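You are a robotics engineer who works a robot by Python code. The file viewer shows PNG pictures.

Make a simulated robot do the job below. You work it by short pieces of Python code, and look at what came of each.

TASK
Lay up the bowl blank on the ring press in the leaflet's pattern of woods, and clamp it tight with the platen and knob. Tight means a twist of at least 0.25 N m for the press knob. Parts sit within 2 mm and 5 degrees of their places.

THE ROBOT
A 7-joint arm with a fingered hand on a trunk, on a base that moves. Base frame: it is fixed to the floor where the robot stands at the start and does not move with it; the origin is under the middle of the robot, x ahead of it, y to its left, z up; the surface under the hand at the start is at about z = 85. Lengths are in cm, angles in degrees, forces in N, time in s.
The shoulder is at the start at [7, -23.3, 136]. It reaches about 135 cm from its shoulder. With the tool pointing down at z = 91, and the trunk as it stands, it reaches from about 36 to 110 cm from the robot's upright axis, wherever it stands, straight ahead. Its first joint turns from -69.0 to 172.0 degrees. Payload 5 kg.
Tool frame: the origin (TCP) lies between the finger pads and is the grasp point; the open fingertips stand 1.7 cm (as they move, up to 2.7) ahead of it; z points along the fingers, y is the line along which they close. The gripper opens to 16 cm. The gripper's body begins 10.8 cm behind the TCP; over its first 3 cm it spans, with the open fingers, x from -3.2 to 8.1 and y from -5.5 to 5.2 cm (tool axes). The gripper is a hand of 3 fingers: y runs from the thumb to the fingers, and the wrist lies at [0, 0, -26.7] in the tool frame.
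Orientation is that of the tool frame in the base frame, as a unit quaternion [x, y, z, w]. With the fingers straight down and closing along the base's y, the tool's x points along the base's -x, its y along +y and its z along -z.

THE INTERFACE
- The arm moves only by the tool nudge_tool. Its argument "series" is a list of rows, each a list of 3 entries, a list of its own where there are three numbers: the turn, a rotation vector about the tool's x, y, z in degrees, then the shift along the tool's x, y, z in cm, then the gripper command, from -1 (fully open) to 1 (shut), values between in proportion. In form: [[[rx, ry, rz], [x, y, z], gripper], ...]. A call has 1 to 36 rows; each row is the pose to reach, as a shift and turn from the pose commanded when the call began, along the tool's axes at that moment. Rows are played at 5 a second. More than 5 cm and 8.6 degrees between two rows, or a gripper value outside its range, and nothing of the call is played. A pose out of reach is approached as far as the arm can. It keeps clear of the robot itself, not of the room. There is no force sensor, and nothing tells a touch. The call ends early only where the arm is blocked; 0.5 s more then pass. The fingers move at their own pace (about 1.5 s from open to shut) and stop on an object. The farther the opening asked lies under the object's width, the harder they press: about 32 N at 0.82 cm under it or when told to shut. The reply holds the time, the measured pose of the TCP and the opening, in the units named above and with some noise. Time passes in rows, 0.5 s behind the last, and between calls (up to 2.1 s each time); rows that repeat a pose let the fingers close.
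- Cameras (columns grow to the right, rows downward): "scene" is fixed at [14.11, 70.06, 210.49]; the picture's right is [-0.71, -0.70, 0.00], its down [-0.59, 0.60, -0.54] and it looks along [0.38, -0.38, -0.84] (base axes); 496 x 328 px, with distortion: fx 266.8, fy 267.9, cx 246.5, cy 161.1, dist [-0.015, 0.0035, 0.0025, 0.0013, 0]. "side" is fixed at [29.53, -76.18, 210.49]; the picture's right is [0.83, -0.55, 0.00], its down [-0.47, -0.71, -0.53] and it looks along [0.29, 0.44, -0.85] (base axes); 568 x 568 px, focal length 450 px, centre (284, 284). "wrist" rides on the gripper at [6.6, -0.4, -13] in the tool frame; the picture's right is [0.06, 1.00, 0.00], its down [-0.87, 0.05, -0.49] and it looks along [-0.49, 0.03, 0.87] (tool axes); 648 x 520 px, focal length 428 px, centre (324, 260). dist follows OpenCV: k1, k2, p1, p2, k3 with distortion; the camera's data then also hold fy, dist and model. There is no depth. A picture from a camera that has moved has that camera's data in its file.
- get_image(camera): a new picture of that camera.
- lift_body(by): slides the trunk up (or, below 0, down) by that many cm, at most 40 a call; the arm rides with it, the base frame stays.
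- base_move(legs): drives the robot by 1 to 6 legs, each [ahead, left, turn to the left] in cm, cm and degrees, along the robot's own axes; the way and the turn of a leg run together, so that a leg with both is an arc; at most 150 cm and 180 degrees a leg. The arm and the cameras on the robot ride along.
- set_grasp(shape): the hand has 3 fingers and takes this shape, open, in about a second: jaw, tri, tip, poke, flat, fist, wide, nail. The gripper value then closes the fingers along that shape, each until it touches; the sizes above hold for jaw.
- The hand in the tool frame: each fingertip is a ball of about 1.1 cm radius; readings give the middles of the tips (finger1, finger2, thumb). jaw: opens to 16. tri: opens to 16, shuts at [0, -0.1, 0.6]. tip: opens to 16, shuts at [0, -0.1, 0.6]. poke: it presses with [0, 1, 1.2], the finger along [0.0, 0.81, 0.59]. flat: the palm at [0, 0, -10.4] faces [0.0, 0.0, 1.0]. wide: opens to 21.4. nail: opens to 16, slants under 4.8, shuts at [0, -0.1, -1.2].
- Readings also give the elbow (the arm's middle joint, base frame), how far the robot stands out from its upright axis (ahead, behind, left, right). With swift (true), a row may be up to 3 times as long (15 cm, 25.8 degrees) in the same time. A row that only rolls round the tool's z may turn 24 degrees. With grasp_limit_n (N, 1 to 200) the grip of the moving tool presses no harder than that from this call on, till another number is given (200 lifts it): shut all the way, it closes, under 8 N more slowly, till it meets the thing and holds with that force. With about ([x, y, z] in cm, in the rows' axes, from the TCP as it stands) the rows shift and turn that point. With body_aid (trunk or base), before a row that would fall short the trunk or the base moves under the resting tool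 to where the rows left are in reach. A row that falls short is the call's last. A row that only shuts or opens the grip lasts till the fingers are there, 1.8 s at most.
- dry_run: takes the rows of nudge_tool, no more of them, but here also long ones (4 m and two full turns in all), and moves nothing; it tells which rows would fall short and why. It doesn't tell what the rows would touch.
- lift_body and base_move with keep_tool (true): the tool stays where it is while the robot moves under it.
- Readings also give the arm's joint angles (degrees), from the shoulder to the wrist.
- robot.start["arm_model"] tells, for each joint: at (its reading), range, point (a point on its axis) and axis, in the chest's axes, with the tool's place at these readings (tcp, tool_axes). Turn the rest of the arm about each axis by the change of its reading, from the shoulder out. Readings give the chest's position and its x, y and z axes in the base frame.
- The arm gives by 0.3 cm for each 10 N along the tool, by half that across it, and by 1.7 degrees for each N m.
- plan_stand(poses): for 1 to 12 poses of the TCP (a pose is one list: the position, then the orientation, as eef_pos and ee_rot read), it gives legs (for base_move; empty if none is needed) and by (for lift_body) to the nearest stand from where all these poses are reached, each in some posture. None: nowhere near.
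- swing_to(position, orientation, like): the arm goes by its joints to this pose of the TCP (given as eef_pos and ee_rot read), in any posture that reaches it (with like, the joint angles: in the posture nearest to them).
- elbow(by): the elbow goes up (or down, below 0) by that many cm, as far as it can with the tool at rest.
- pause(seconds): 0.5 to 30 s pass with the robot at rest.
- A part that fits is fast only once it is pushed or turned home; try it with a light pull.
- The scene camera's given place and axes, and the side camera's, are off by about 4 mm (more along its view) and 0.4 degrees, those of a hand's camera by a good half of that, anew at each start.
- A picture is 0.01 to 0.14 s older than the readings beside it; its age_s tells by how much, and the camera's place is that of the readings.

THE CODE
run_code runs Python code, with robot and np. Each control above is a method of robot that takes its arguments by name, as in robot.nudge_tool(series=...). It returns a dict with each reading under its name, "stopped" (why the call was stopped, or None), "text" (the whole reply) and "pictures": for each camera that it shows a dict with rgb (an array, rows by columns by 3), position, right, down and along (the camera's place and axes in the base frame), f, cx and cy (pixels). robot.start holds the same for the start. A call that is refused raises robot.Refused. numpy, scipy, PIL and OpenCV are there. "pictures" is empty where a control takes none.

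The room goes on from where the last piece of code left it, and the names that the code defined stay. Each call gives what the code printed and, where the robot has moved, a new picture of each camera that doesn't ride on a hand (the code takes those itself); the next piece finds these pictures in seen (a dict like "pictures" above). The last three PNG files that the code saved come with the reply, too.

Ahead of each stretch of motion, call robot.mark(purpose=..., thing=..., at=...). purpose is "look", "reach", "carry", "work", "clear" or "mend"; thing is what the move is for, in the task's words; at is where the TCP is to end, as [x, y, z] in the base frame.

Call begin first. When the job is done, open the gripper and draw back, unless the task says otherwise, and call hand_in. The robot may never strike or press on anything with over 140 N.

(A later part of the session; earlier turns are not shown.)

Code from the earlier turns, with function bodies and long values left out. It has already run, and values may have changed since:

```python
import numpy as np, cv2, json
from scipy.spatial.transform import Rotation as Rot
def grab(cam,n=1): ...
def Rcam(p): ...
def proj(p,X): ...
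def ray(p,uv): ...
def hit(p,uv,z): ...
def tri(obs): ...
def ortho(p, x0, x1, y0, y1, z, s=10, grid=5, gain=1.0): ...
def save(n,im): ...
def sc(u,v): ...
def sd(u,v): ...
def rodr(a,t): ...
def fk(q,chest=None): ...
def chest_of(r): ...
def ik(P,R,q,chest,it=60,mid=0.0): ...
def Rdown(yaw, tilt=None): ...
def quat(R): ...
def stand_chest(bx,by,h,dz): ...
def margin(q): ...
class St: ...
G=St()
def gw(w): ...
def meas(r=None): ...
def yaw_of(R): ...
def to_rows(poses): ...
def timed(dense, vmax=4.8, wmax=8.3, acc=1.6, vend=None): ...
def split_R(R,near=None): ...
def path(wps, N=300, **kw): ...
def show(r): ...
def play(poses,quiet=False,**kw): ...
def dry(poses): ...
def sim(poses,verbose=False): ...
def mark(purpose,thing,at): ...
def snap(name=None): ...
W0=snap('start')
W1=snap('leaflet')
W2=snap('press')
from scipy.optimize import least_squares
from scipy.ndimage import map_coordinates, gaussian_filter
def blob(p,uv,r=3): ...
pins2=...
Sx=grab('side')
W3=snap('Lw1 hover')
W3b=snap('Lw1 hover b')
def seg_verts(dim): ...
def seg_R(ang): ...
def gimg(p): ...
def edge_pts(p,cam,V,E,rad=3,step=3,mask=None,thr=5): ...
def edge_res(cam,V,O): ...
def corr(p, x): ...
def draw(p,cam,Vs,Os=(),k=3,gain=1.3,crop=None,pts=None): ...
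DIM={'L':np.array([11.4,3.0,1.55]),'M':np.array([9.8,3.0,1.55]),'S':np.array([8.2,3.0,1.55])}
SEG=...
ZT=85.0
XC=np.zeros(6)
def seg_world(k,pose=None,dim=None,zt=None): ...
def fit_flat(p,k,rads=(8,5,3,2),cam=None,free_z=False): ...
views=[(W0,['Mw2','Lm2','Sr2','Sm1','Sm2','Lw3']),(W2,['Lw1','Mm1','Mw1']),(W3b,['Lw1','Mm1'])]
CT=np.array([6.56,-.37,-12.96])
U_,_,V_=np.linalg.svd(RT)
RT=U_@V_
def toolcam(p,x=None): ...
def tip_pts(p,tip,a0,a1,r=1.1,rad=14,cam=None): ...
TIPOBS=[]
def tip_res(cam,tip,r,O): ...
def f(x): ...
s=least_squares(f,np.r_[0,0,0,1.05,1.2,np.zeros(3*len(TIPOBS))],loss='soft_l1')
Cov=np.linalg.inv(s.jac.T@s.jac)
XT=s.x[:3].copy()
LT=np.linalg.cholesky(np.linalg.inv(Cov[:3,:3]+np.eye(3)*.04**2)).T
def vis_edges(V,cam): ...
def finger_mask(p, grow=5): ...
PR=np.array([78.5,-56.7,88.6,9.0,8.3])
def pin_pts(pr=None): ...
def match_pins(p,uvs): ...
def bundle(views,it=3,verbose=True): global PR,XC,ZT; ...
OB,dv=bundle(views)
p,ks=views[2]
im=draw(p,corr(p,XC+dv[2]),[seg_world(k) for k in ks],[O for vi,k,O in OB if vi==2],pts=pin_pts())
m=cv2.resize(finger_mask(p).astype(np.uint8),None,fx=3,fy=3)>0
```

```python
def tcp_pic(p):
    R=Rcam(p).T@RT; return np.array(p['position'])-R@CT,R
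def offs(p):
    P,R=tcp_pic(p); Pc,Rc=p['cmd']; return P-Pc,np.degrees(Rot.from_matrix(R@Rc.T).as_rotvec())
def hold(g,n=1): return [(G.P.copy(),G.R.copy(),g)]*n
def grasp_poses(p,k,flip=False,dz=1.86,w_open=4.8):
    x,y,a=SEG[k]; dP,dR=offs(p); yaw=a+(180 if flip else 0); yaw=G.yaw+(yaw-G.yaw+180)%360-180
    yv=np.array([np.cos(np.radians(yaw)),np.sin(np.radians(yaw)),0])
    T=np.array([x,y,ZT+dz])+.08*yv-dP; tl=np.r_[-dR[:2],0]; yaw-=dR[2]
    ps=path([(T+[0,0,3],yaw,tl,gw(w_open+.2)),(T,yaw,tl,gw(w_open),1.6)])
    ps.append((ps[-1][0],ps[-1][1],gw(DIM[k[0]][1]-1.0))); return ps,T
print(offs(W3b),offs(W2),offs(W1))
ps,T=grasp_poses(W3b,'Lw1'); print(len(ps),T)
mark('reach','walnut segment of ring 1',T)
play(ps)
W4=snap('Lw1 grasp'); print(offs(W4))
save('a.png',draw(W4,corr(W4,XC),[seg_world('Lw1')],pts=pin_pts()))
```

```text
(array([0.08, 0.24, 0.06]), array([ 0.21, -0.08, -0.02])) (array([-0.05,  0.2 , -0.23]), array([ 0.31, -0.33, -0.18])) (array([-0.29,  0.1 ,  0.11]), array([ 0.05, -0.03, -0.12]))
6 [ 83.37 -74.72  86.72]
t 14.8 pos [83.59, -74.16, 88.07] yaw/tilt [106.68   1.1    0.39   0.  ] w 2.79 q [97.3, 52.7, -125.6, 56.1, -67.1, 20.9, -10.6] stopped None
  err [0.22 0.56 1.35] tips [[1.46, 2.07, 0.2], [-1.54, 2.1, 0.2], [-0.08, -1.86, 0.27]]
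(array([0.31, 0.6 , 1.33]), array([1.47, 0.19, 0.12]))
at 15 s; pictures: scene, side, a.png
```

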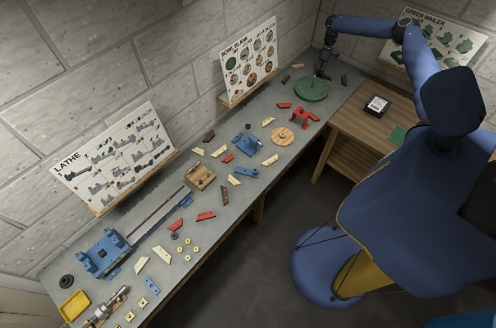

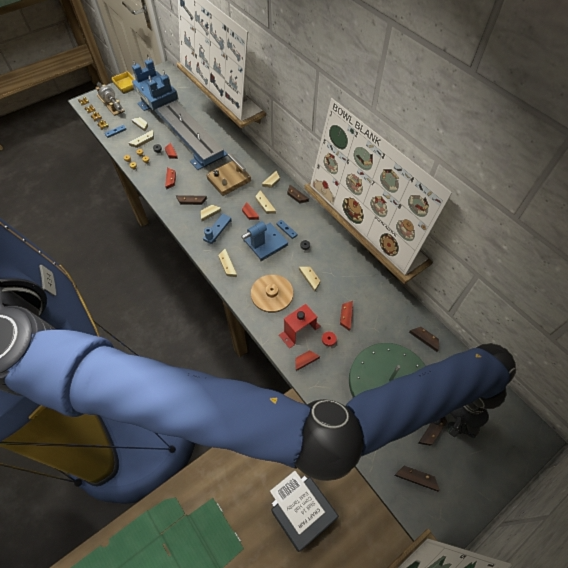

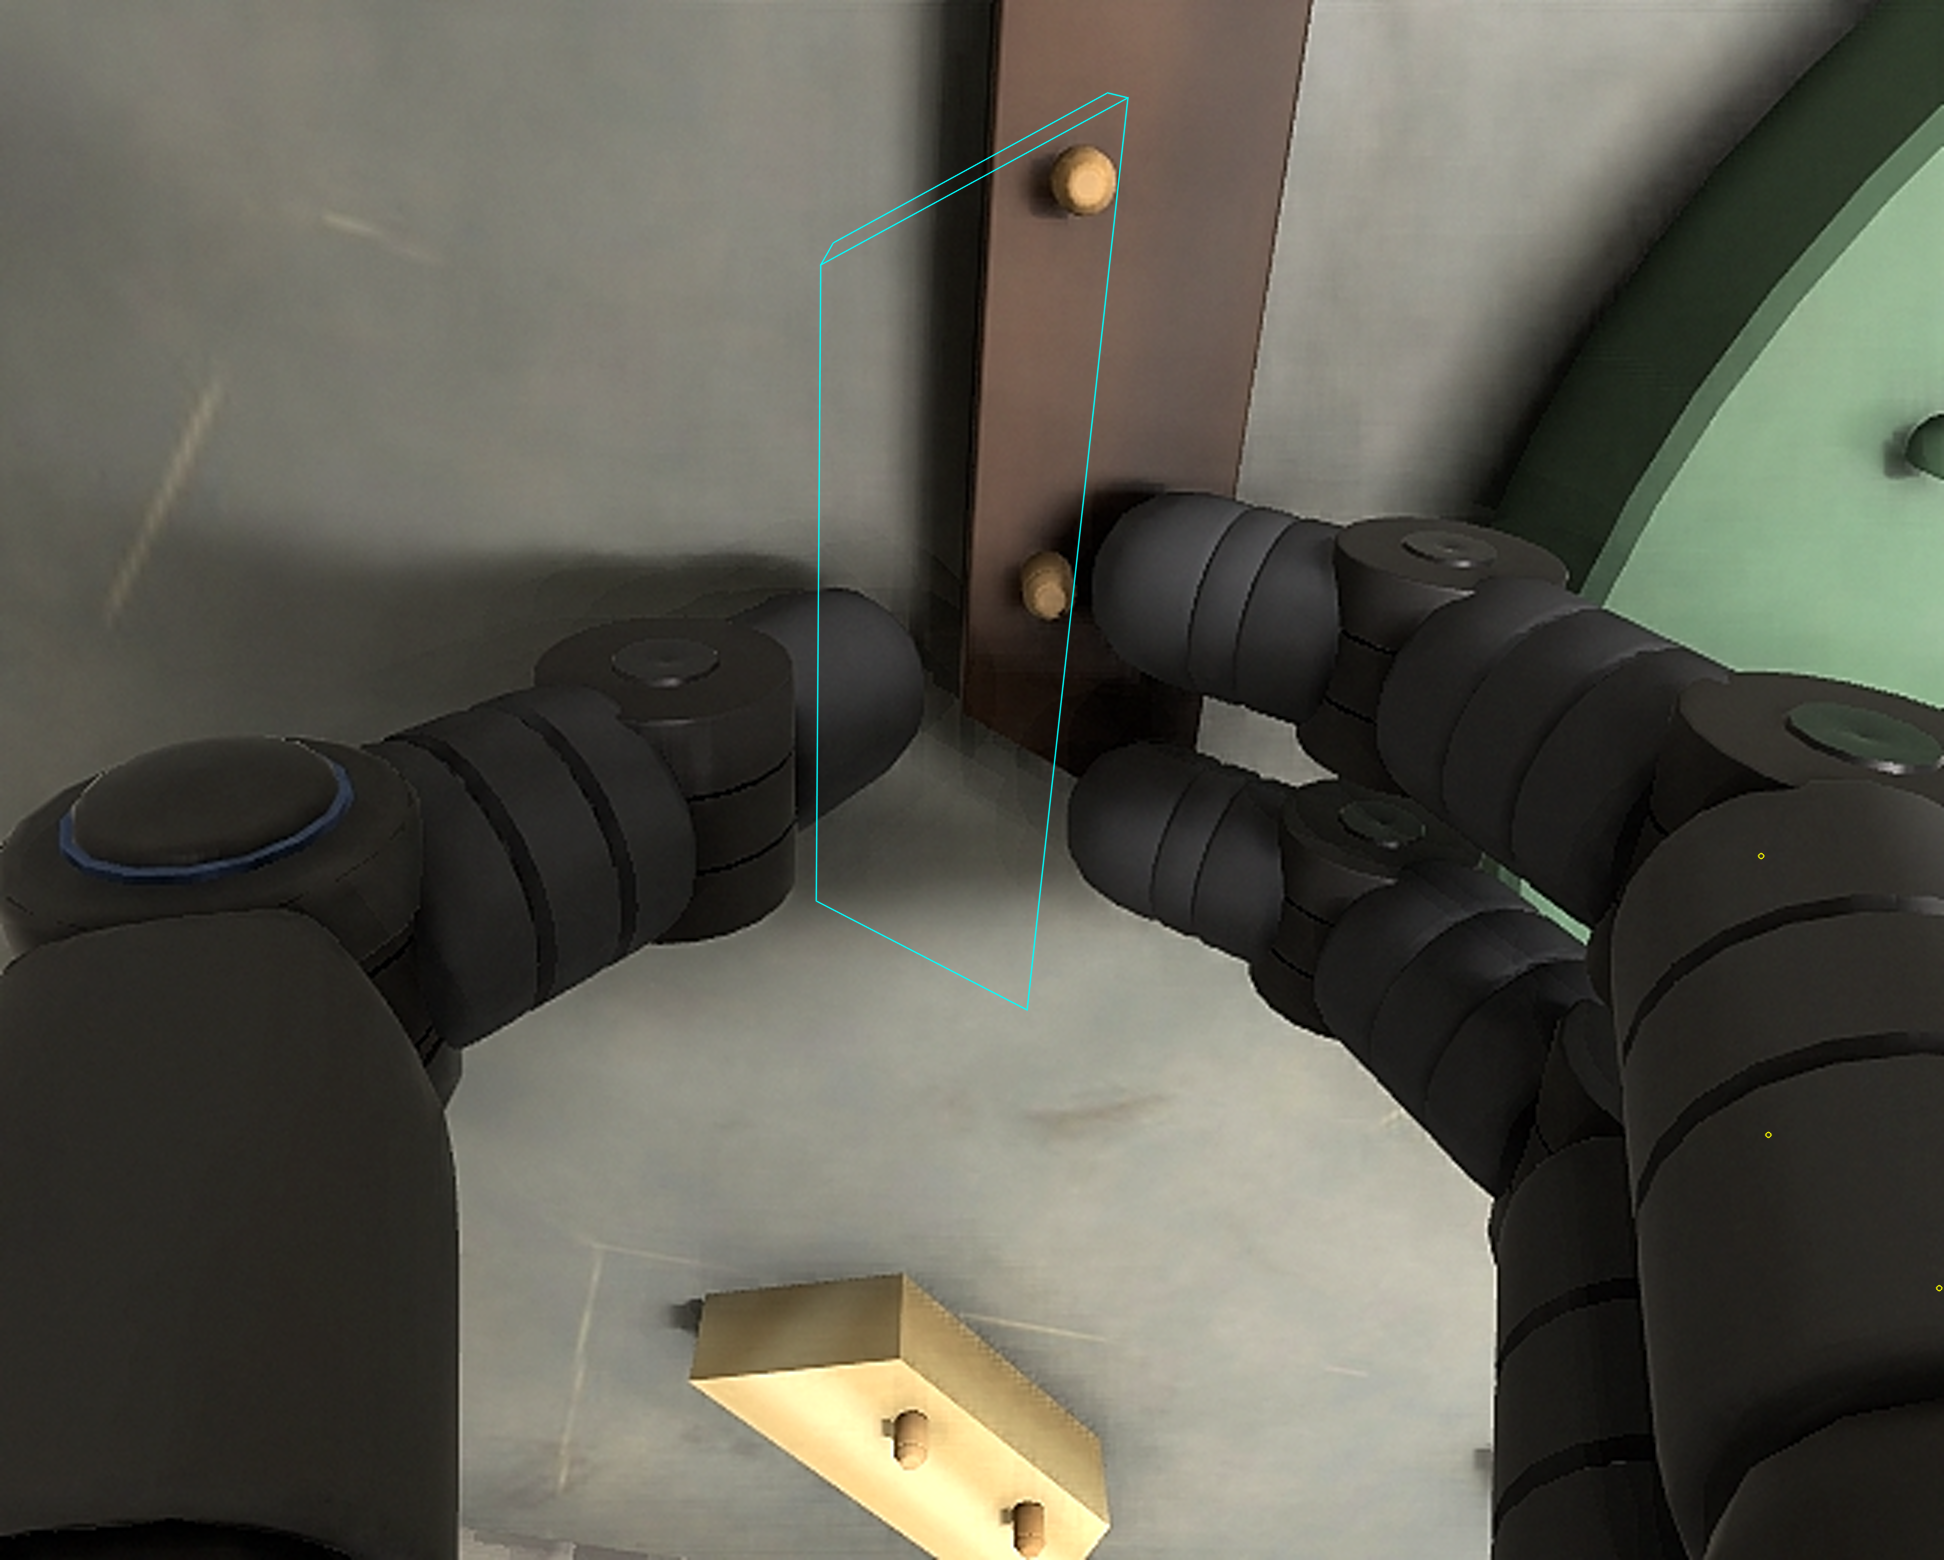

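```python
old=list(SEG['Lw1']); cam=corr(W4,XC)
a=hit(cam,np.array([[966,713],[1001,0],[1314,0],[1240,470]])/3,ZT+1.76); print(a)
Vv=seg_world('Lw1'); print(Vv[:4])
d=min([a[0]-v for v in Vv[2:4]],key=np.linalg.norm); print(d)
SEG['Lw1']=[old[0]+d[0],old[1]+d[1],old[2]]
x,O,e=fit_flat(W4,'Lw1'); print(x,len(O),e); SEG['Lw1']=list(x[:3])
x2,O2,e2=fit_flat(W4,'Mm1'); print(x2,SEG['Mm1'],e2)
save('a.png',draw(W4,cam,[seg_world('Lw1'),seg_world('Mm1')],[O,O2],k=2))
S1=grab('side'); C1=grab('scene')
save('b.png',np.vstack([ortho(Sx,50,110,-95,40,86.5,s=11,gain=1.3),ortho(S1,50,110,-95,40,86.5,s=11,gain=1.3)]))
print(G.r['text'])
```

```text
[[ 84.42 -73.94  86.68]
 [ 77.28 -76.2   86.68]
 [ 76.25 -73.42  86.68]
 [ 80.55 -72.1   86.68]]
[[ 88.51 -71.53  86.68]
 [ 77.61 -74.75  86.68]
 [ 80.09 -77.11  86.68]
 [ 87.71 -74.86  86.68]]
[-3.29  0.92 -0.  ]
[ 80.19 -73.76 107.21  -0.  ] 62 0.10151788224498048
[ 99.31 -68.96 -32.69  -0.  ] [np.float64(99.5022045476624), np.float64(-68.92150570738944), np.float64(-32.35193605397475)] 0.17109647348149526
time_s: 14.8
eef_pos: [83.59, -74.16, 88.07]
ee_rot: [-0.145, 0.989, 0.01, -0.002]
gripper_width: 2.79
shape: jaw
fingertips: [[1.46, 2.07, 0.2], [-1.54, 2.1, 0.2], [-0.08, -1.86, 0.27]]
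joint angles: [97.3, 52.7, -125.6, 56.1, -67.1, 20.9, -10.6]
elbow: [43.37, -66.08, 138.46]
joints allow a turn about the tool's z of: [190.0, -170.0]
trunk travel left (down, up): [-75.0, 19.0]
robot x, y, heading: [-0.02, -0.06, -0.0]
stands out: [88.6, 28.0, 28.0, 81.9]
chest position: [0.17, -0.44, 135.88]
chest axes: [[1.0, 0.0, -0.0016], [0.0, 1.0, 0.003], [0.0016, -0.003, 1.0]]
at 17 s; pictures: a.png, b.png
```

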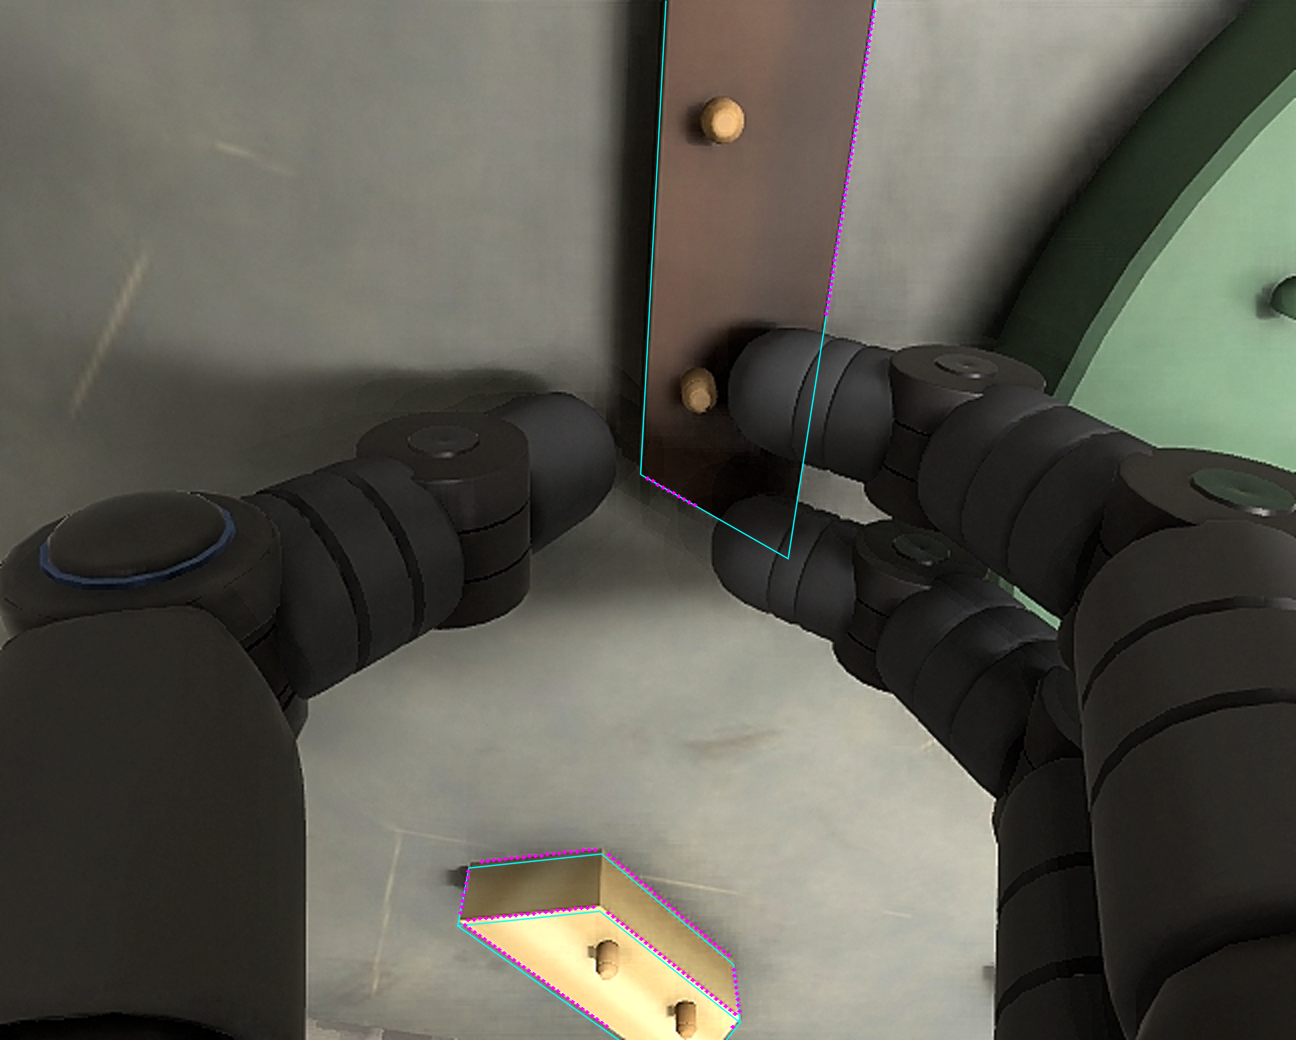

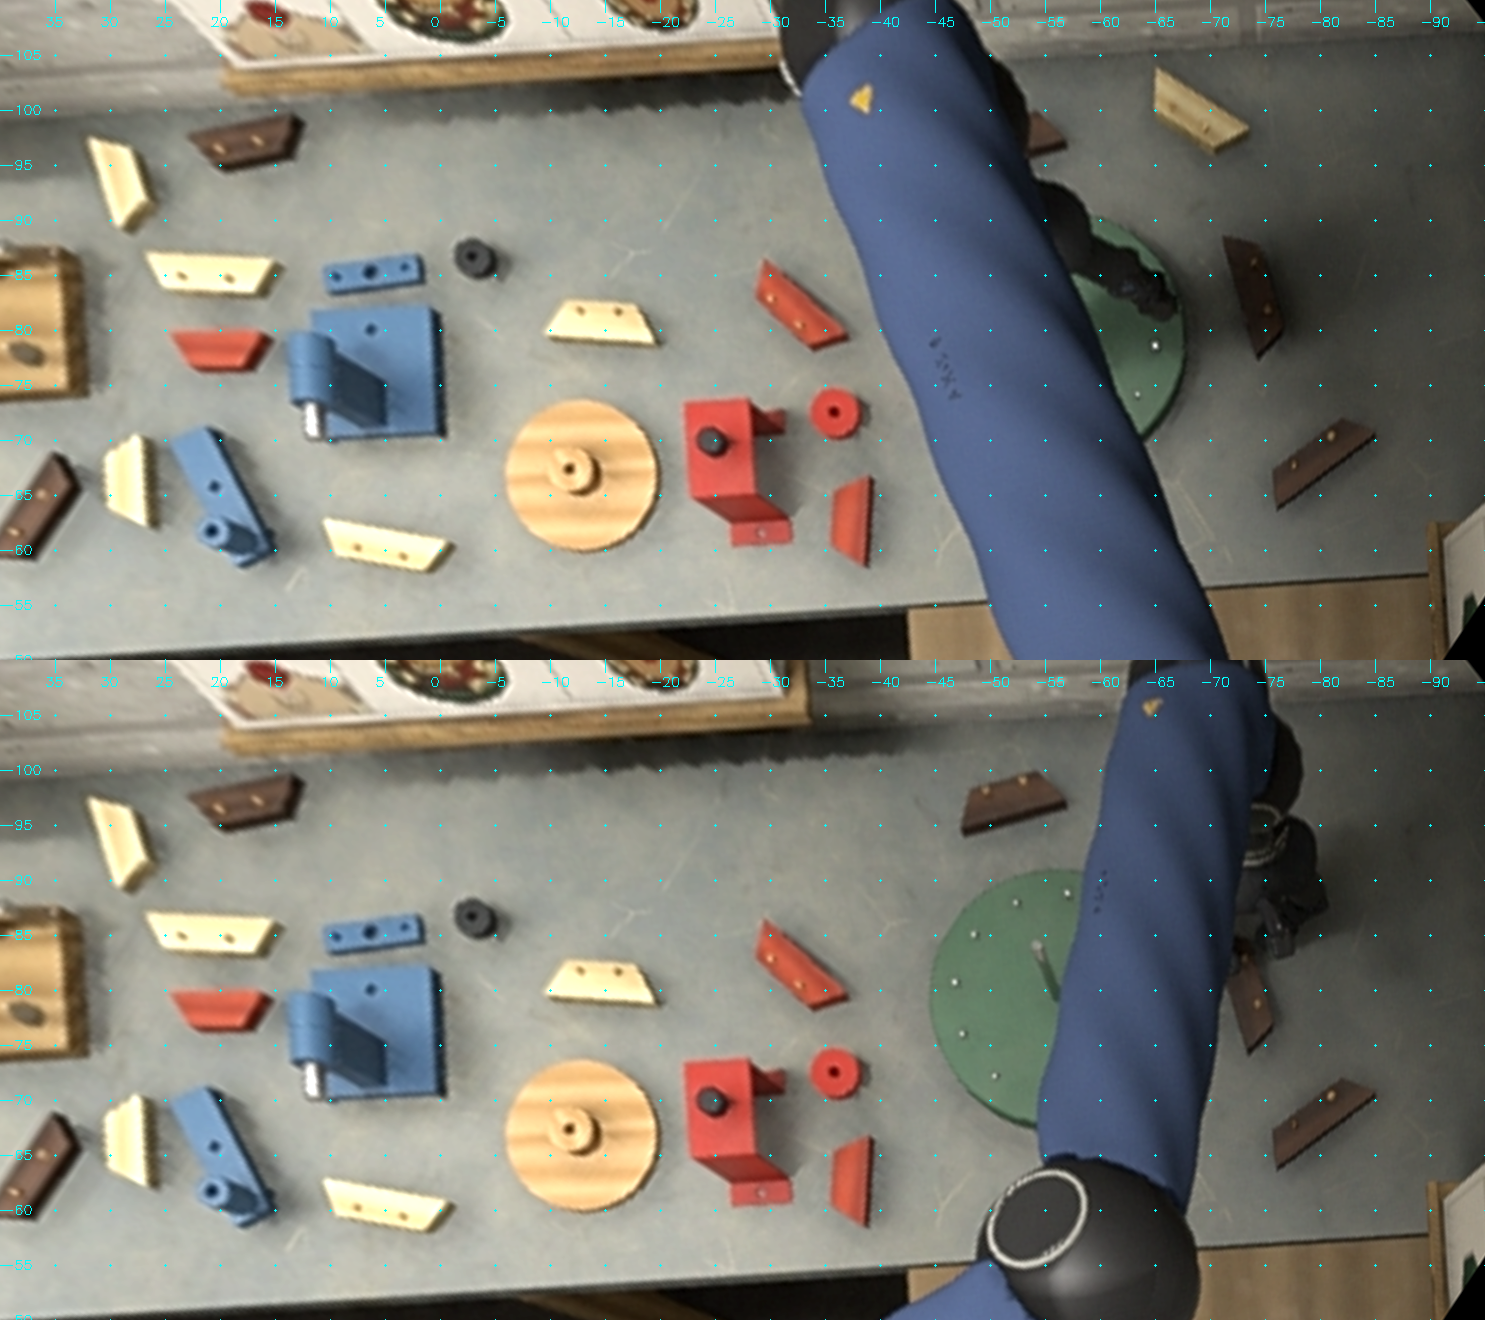

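```python
x,y,a=SEG['Lw1']
ps=path([(G.P+[0,0,3.3],G.yaw,None,G.g),(G.P+[-1.2,.3,4.8],G.yaw,None,gw(4.2)),((x-.1,y-.15,91.0),a,None,gw(5.6))])
mark('mend','walnut segment of ring 1',(x,y,91))
play(ps)
W5=snap('Lw1 hover2'); print(offs(W5))
x,O,e=fit_flat(W5,'Lw1'); print(x,len(O),e,SEG['Lw1'])
save('a.png',draw(W5,corr(W5,XC),[seg_world('Lw1',x[:3]),seg_world('Mm1')],[O],k=2,pts=pin_pts()))
```

```text
t 18.9 pos [79.98, -73.63, 91.07] yaw/tilt [107.02   0.13  -0.1    0.  ] w 5.54 q [103.4, 58.6, -126.2, 67.6, -69.1, 15.3, -7.3] stopped None
  err [-0.11  0.28  0.07] tips [[1.51, 3.76, 0.59], [-1.5, 3.79, 0.54], [0.04, -3.98, 0.45]]
(array([-0.01,  0.28,  0.07]), array([ 0.12, -0.11, -0.16]))
[ 79.97 -73.74 107.06  -0.  ] 164 0.14723448647385579 [np.float64(80.1924726376064), np.float64(-73.76128840432808), np.float64(107.2062288813247)]
at 19 s; pictures: scene, side, a.png
```

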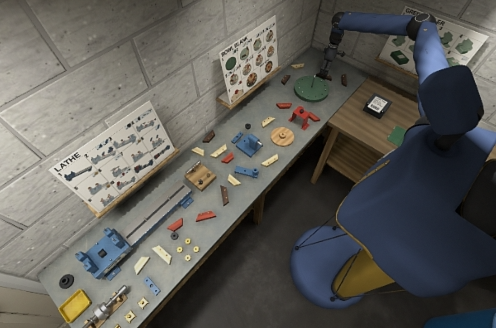

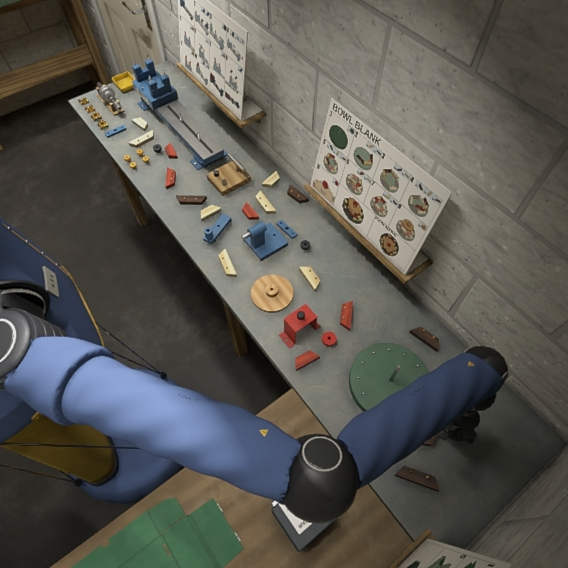

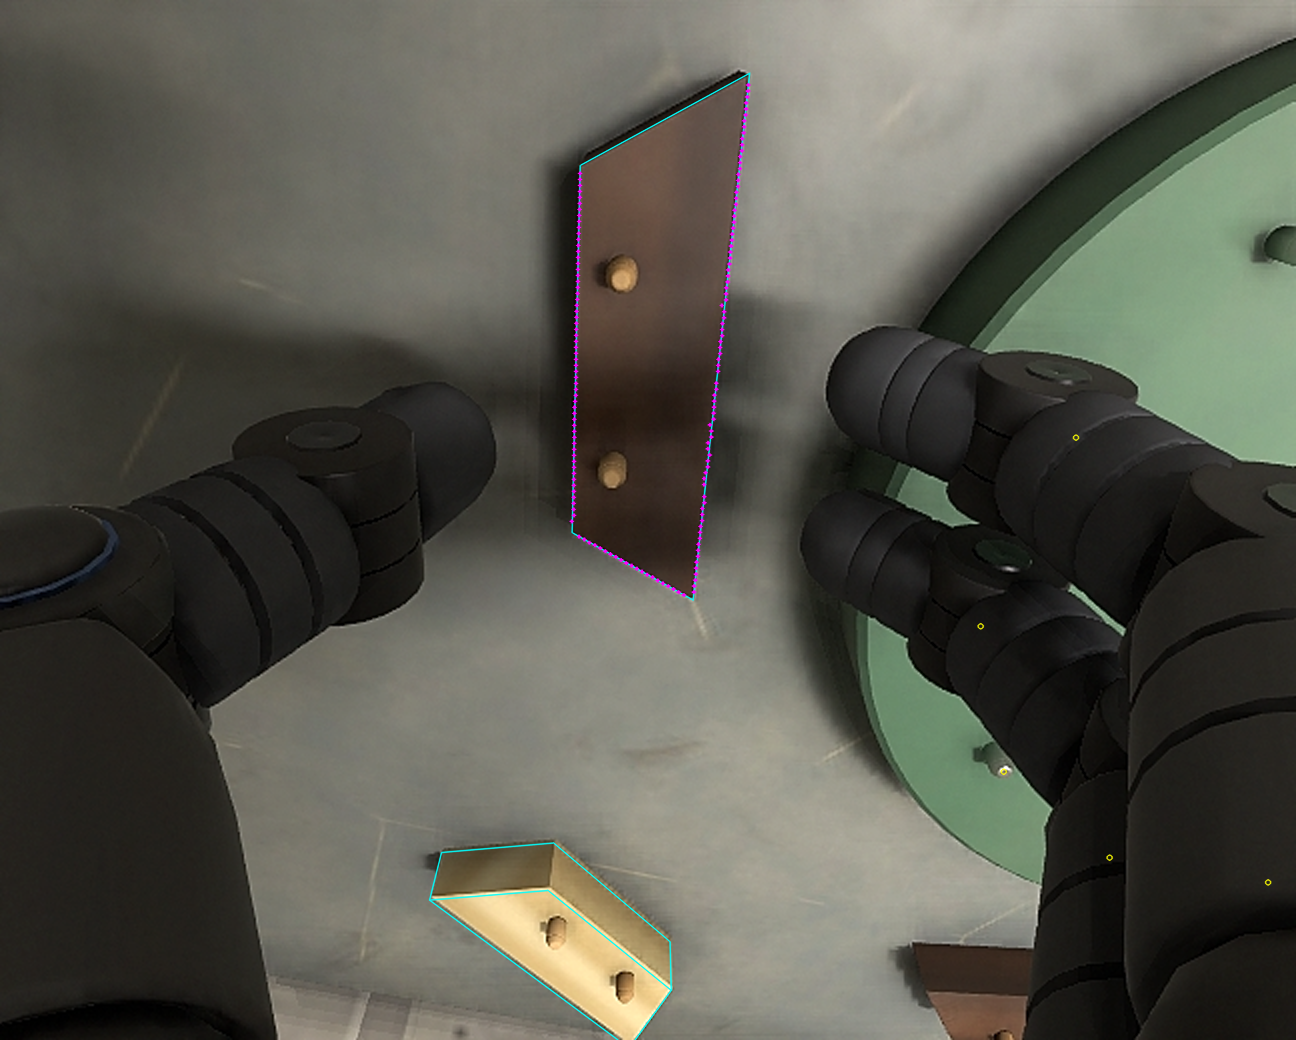

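```python
SEG['Lw1']=list(x[:3]); SEG['Lw1a']=old; SEG['Lw1b']=[80.19,-73.76,107.2]
W5['pins']=match_pins(W5,[blob(W5,np.array([1006,770])/2,4)])
views=[(W0,['Mw2','Lm2','Sr2','Sm1','Sm2','Lw3']),(W2,['Lw1a','Mm1','Mw1']),(W3b,['Lw1a','Mm1']),(W4,['Lw1b','Mm1']),(W5,['Lw1','Mm1'])]
OB,dv=bundle(views); print(SEG['Lw1'],SEG['Lw1b'])
```

```text
XC [-0.07  0.17  0.3   0.08  0.01  0.09] [0.06 0.05 0.11 0.1  0.11 0.14] ZT 84.81 0.118
{'L': [11.394, 2.976, 1.778], 'M': [10.049, 3.197, 1.778], 'S': [8.378, 3.182, 1.778]} PR [ 78.63 -56.79  88.51   8.96   8.27] [0.08 0.09 0.11 0.02 0.15]
[[-0.    0.01 -0.01 -0.    0.01  0.  ]
 [-0.01  0.01 -0.02  0.   -0.01  0.01]
 [ 0.02 -0.05  0.04  0.07  0.02  0.01]
 [ 0.    0.02 -0.03 -0.03  0.   -0.01]
 [-0.02  0.02  0.01 -0.03 -0.02 -0.  ]]
[np.float64(80.0441280331243), np.float64(-73.73224640217288), np.float64(106.97924409139038)] [np.float64(80.25014554957434), np.float64(-73.70406710825739), np.float64(107.15441336749366)]
at 19 s; pictures: none, as the robot has not moved
```

```python
import inspect
def bundle(views,it=2,verbose=True):
    global ZT,XC,PR
    ks=sorted({k for p,kk in views for k in kk}); nv=len(views); n0=19
    def unpack(x): return x[:6],x[6],{c:np.array([x[7+i],x[10+i],x[13]]) for i,c in enumerate('LMS')},x[n0:n0+3*len(ks)].reshape(-1,3),x[n0+3*len(ks):].reshape(-1,6)
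    x=np.r_[XC,ZT,[DIM[c][0] for c in 'LMS'],[DIM[c][1] for c in 'LMS'],DIM['L'][2],PR,np.ravel([SEG[k] for k in ks]),np.zeros(6*nv)]
    for t in range(it):
        xc,zt,dm,ps_,dv=unpack(x); OB=[]
        for vi,(p,kk) in enumerate(views):
            cam=corr(p,xc+dv[vi]); m=finger_mask(p)
            for k in kk:
                V=seg_world(k,ps_[ks.index(k)],dm[k[0]],zt); OB.append((vi,k,edge_pts(p,cam,V,vis_edges(V,cam['position']),rad=4 if t==0 else 2,mask=m)))
        def f(x):
            xc,zt,dm,ps_,dv=unpack(x); cams=[corr(p,xc+dv[i]) for i,(p,_) in enumerate(views)]
            r=[edge_res(cams[vi],seg_world(k,ps_[ks.index(k)],dm[k[0]],zt),O)/.8 for vi,k,O in OB]; PP=pin_pts(x[14:19])
            r+=[(proj(cams[vi],PP[i])-u)/.25 for vi,(p,_) in enumerate(views) for i,u in p.get('pins',[])]
            r=np.concatenate(r); r=np.sign(r)*np.sqrt(2*(np.sqrt(1+(r/.7)**2)-1))*.7
            return np.r_[r,.7*LT@(xc[:3]-XT),xc[3:]/.22,(zt+x[13]-86.83)/.06,(dv/[.04,.04,.04,.06,.06,.06]).ravel()]
        s=least_squares(f,x); x=s.x
    xc,zt,dm,ps_,dv=unpack(x); sd_=np.sqrt(np.abs(np.diag(np.linalg.pinv(s.jac.T@s.jac))))
    XC=xc; ZT=zt; DIM.update(dm); PR=x[14:19]
    for k,a in zip(ks,ps_): SEG[k]=list(a)
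    print('XC',xc,sd_[:6],'ZT',round(zt,3),round(sd_[6],3));print({c:np.round(v,3).tolist() for c,v in dm.items()},'PR',PR,sd_[14:19])
    if verbose: print(dv)
    return OB,dv
OB,dv=bundle(views)
x,O,e=fit_flat(W5,'Lw1'); print(x); SEG['Lw1']=list(x[:3])
def grasp_poses(p,k,flip=False,dz=1.86,w_open=4.8):
    x,y,a=SEG[k]; dP,dR=offs(p); yaw=a+(180 if flip else 0); yaw=G.yaw+(yaw-G.yaw+180)%360-180
    yv=np.array([np.cos(np.radians(yaw)),np.sin(np.radians(yaw)),0])
    T=np.array([x,y,ZT+dz])+.08*yv-dP; tl=np.r_[-dR[:2],0]; yaw-=dR[2]
    ps=path([(T+[0,0,2.2],yaw,tl,gw(w_open+.1)),(T,yaw,tl,gw(w_open),1.6)])
    return ps,T
ps,T=grasp_poses(W5,'Lw1',w_open=5.0); print(len(ps),T)
ps.append((ps[-1][0],ps[-1][1],gw(2.0)))
mark('reach','walnut segment of ring 1',T)
play(ps)
W6=snap('Lw1 grasp'); print(offs(W6))
save('a.png',draw(W6,corr(W6,XC),[seg_world('Lw1')],pts=pin_pts()))
```

```text
XC [-0.14  0.2   0.12  0.06 -0.    0.07] [0.08 0.07 0.09 0.1  0.1  0.14] ZT 85.02 0.057
{'L': [11.382, 2.972, 1.776], 'M': [10.04, 3.195, 1.776], 'S': [8.374, 3.181, 1.776]} PR [ 78.59 -56.89  88.7    8.95   8.28] [0.09 0.09 0.06 0.02 0.15]
[[-0.    0.01 -0.01 -0.    0.01  0.  ]
 [-0.02  0.01 -0.01  0.01 -0.01  0.01]
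 [ 0.03 -0.05  0.03  0.07  0.02  0.02]
 [ 0.01  0.03 -0.03 -0.04  0.01 -0.02]
 [-0.02  0.02  0.01 -0.03 -0.02 -0.  ]]
[ 79.96 -73.81 107.     0.  ]
4 [ 79.95 -74.02  86.81]
t 20.8 pos [79.9, -73.87, 86.9] yaw/tilt [106.91   0.47  -0.05   0.  ] w 2.73 q [99.3, 58.1, -125.4, 65.9, -66.1, 15.4, -7.3] stopped None
  err [-0.05  0.15  0.09] tips [[1.51, 2.31, 0.54], [-1.46, 2.13, 0.64], [0.08, -2.35, 0.37]]
(array([ 0.12,  0.05, -0.05]), array([ 0.65, -0.29, -0.23]))
at 21 s; pictures: scene, side, a.png
```

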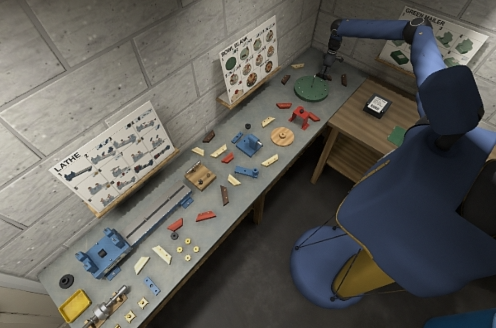

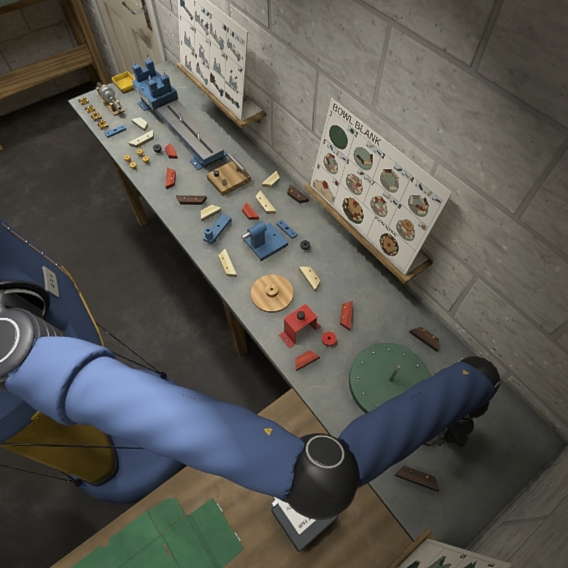

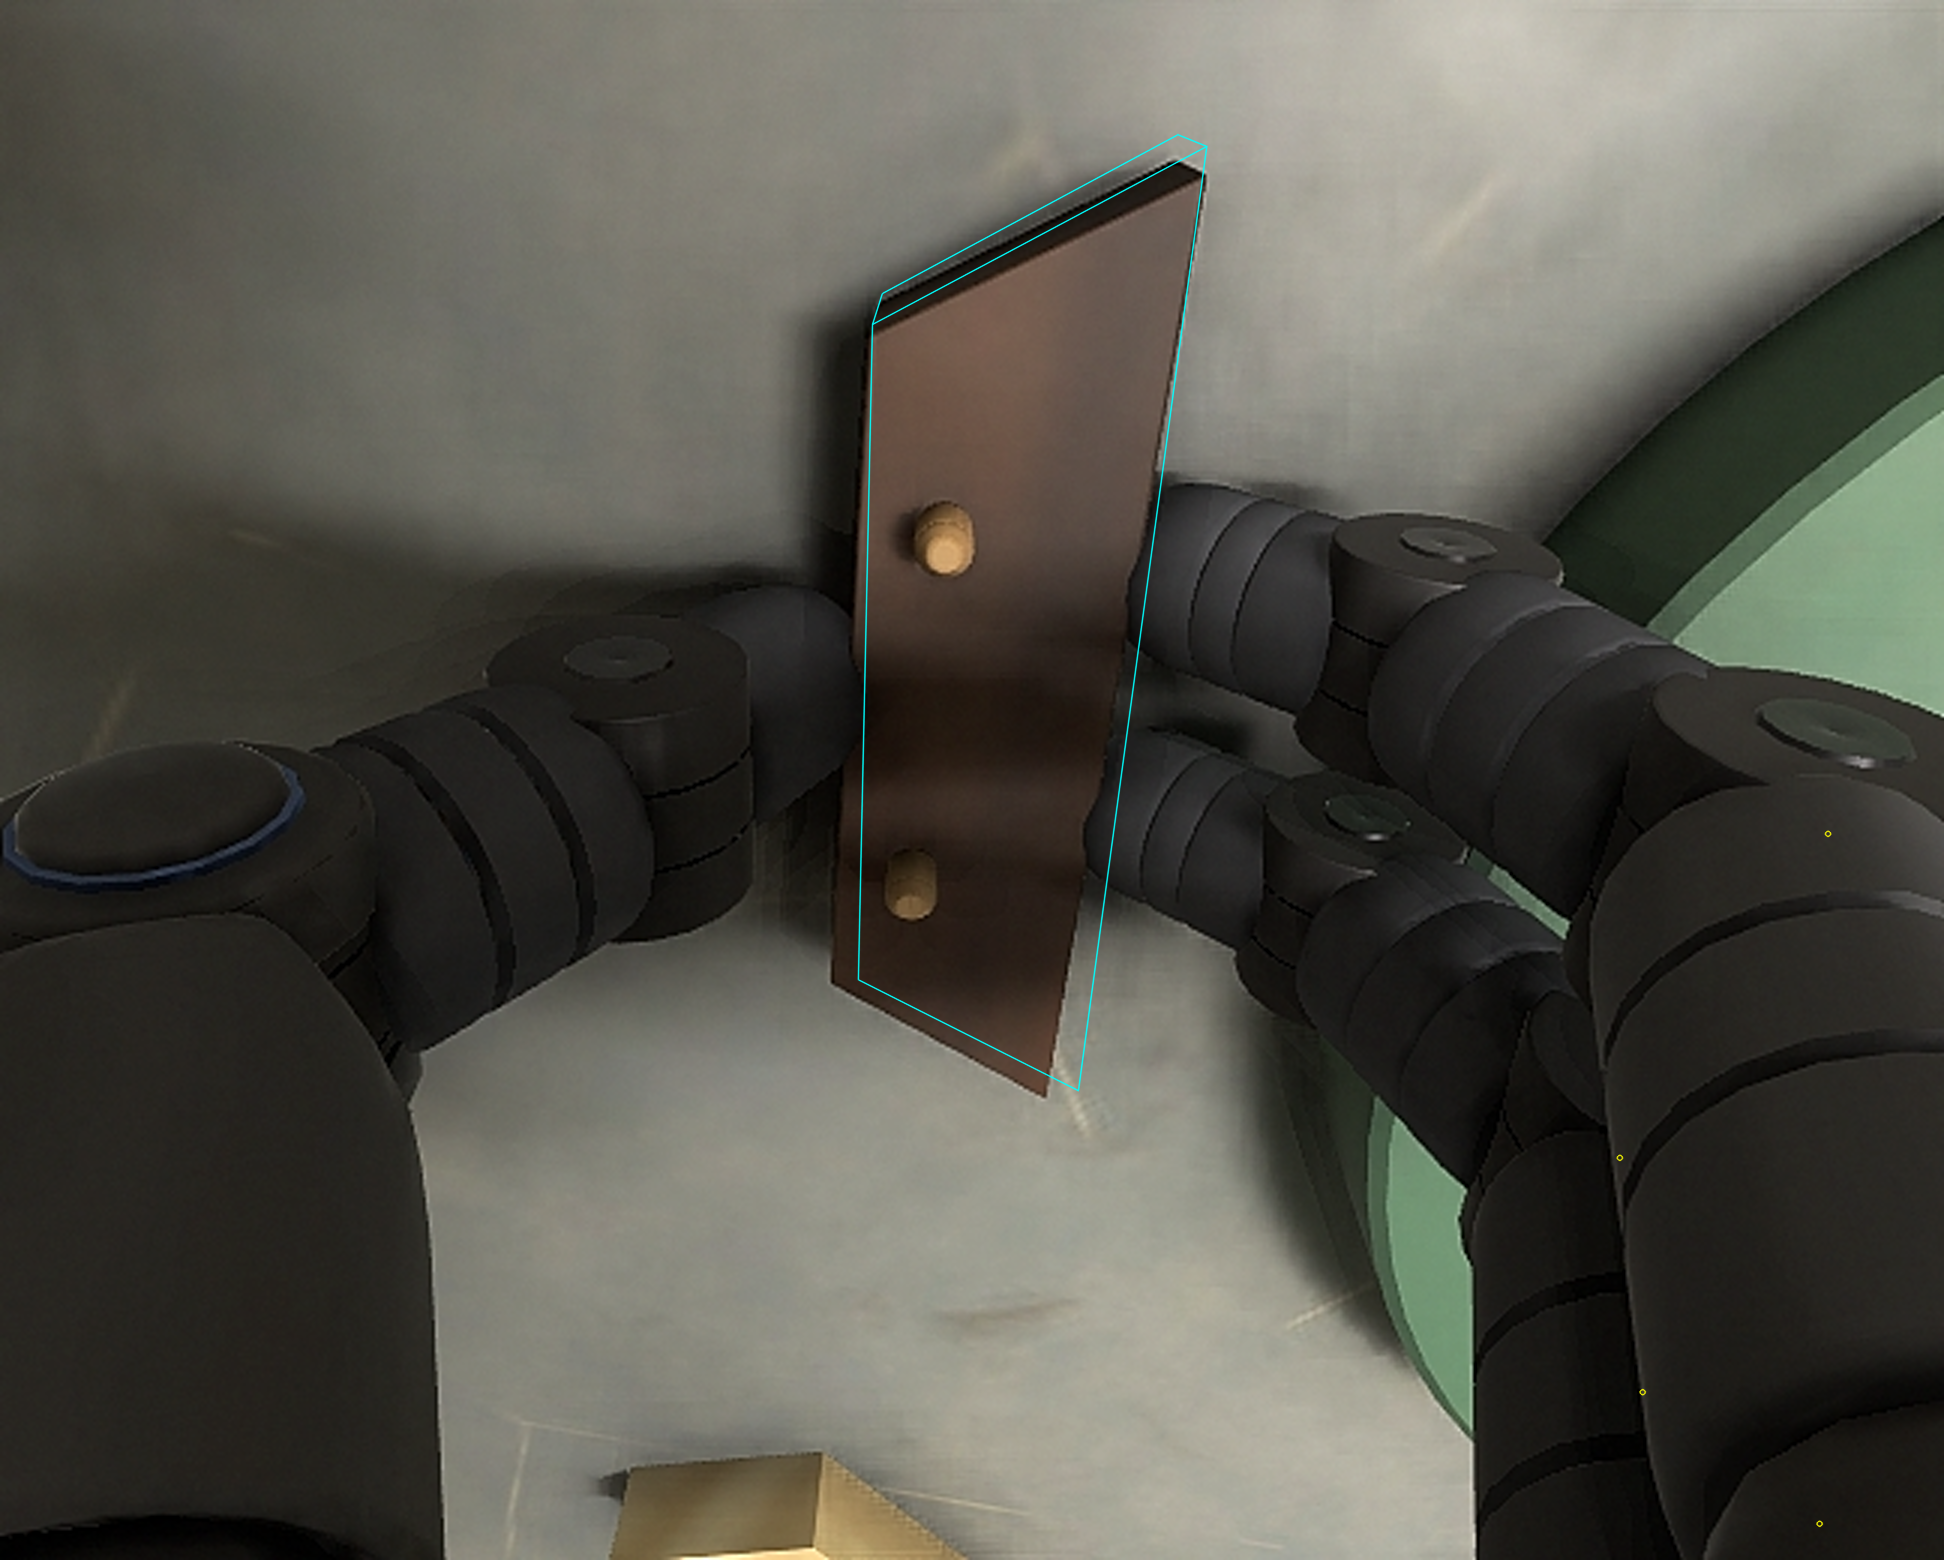

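```python
W6b=snap('Lw1 grasp b'); print(offs(W6b))
def hand_V(c,x):
    # x: place in the tool frame (3), small turn (3, deg, tool axes), flip
    return seg_verts(DIM[c])@hand_R(x).T+x[:3]
def hand_R(x):
    B=np.diag([-1.,1,-1]) if not G.flip else np.diag([1.,-1,-1])
    return Rot.from_rotvec(np.radians(x[3:6])).as_matrix()@B
def fit_hand(p,c,x0=None,rads=(12,8,5,3,2,2)):
    cam=toolcam(p); m=finger_mask(p,2); x=np.array([0,-.08,.08,0,0,0.]) if x0 is None else np.array(x0)
    for rad in rads:
        V=hand_V(c,x); O=edge_pts(p,cam,V,vis_edges(V,cam['position']),rad=rad,mask=m,step=2)
        pw=[1/.3,1/1.,1/1.] if rad>4 else [1/3.,1/30,1/30]
        s=least_squares(lambda x:np.r_[edge_res(cam,hand_V(c,x),O),(x[2:5]-[.08,0,0])*pw*(10 if rad>4 else 1)],x,loss='soft_l1',f_scale=.3 if rad<5 else 2); x=s.x
    return x,O,np.median(np.abs(s.fun)),np.sqrt(np.diag(np.linalg.inv(s.jac.T@s.jac)))*.5
G.flip=False
for p in (W6,W6b):
    xh,O,e,sd_=fit_hand(p,'L'); print(xh,len(O),e,sd_)
P,R=tcp_pic(W6b); print('world',P+R@xh[:3],np.degrees(Rot.from_matrix(R@hand_R(xh)).as_rotvec()))
save('a.png',draw(W6b,toolcam(W6b),[hand_V('L',xh)],[O],k=5,crop=(220,30,460,390),gain=1.8))
save('b.png',np.hstack([cv2.resize(np.clip(p['rgb'][v-20:v+20,u-20:u+20]*1.5,0,255).astype(np.uint8),None,fx=16,fy=16,interpolation=cv2.INTER_CUBIC) for p,u,v in((W6b,314,180),(W6b,304,295),(W4,361,60))]))
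```

```text
(array([ 0.12,  0.05, -0.05]), array([ 0.65, -0.29, -0.23]))
[-0.11  0.   -0.    1.79  0.43  2.31] 299 0.08159946273109608 [0.   0.   0.01 0.19 0.08 0.03]
[-0.11  0.   -0.    1.79  0.44  2.31] 301 0.08991293097078423 [0.   0.   0.01 0.19 0.08 0.03]
world [ 80.17 -73.93  86.77] [-1.33 -0.08 14.62]
at 21 s; pictures: a.png, b.png
```

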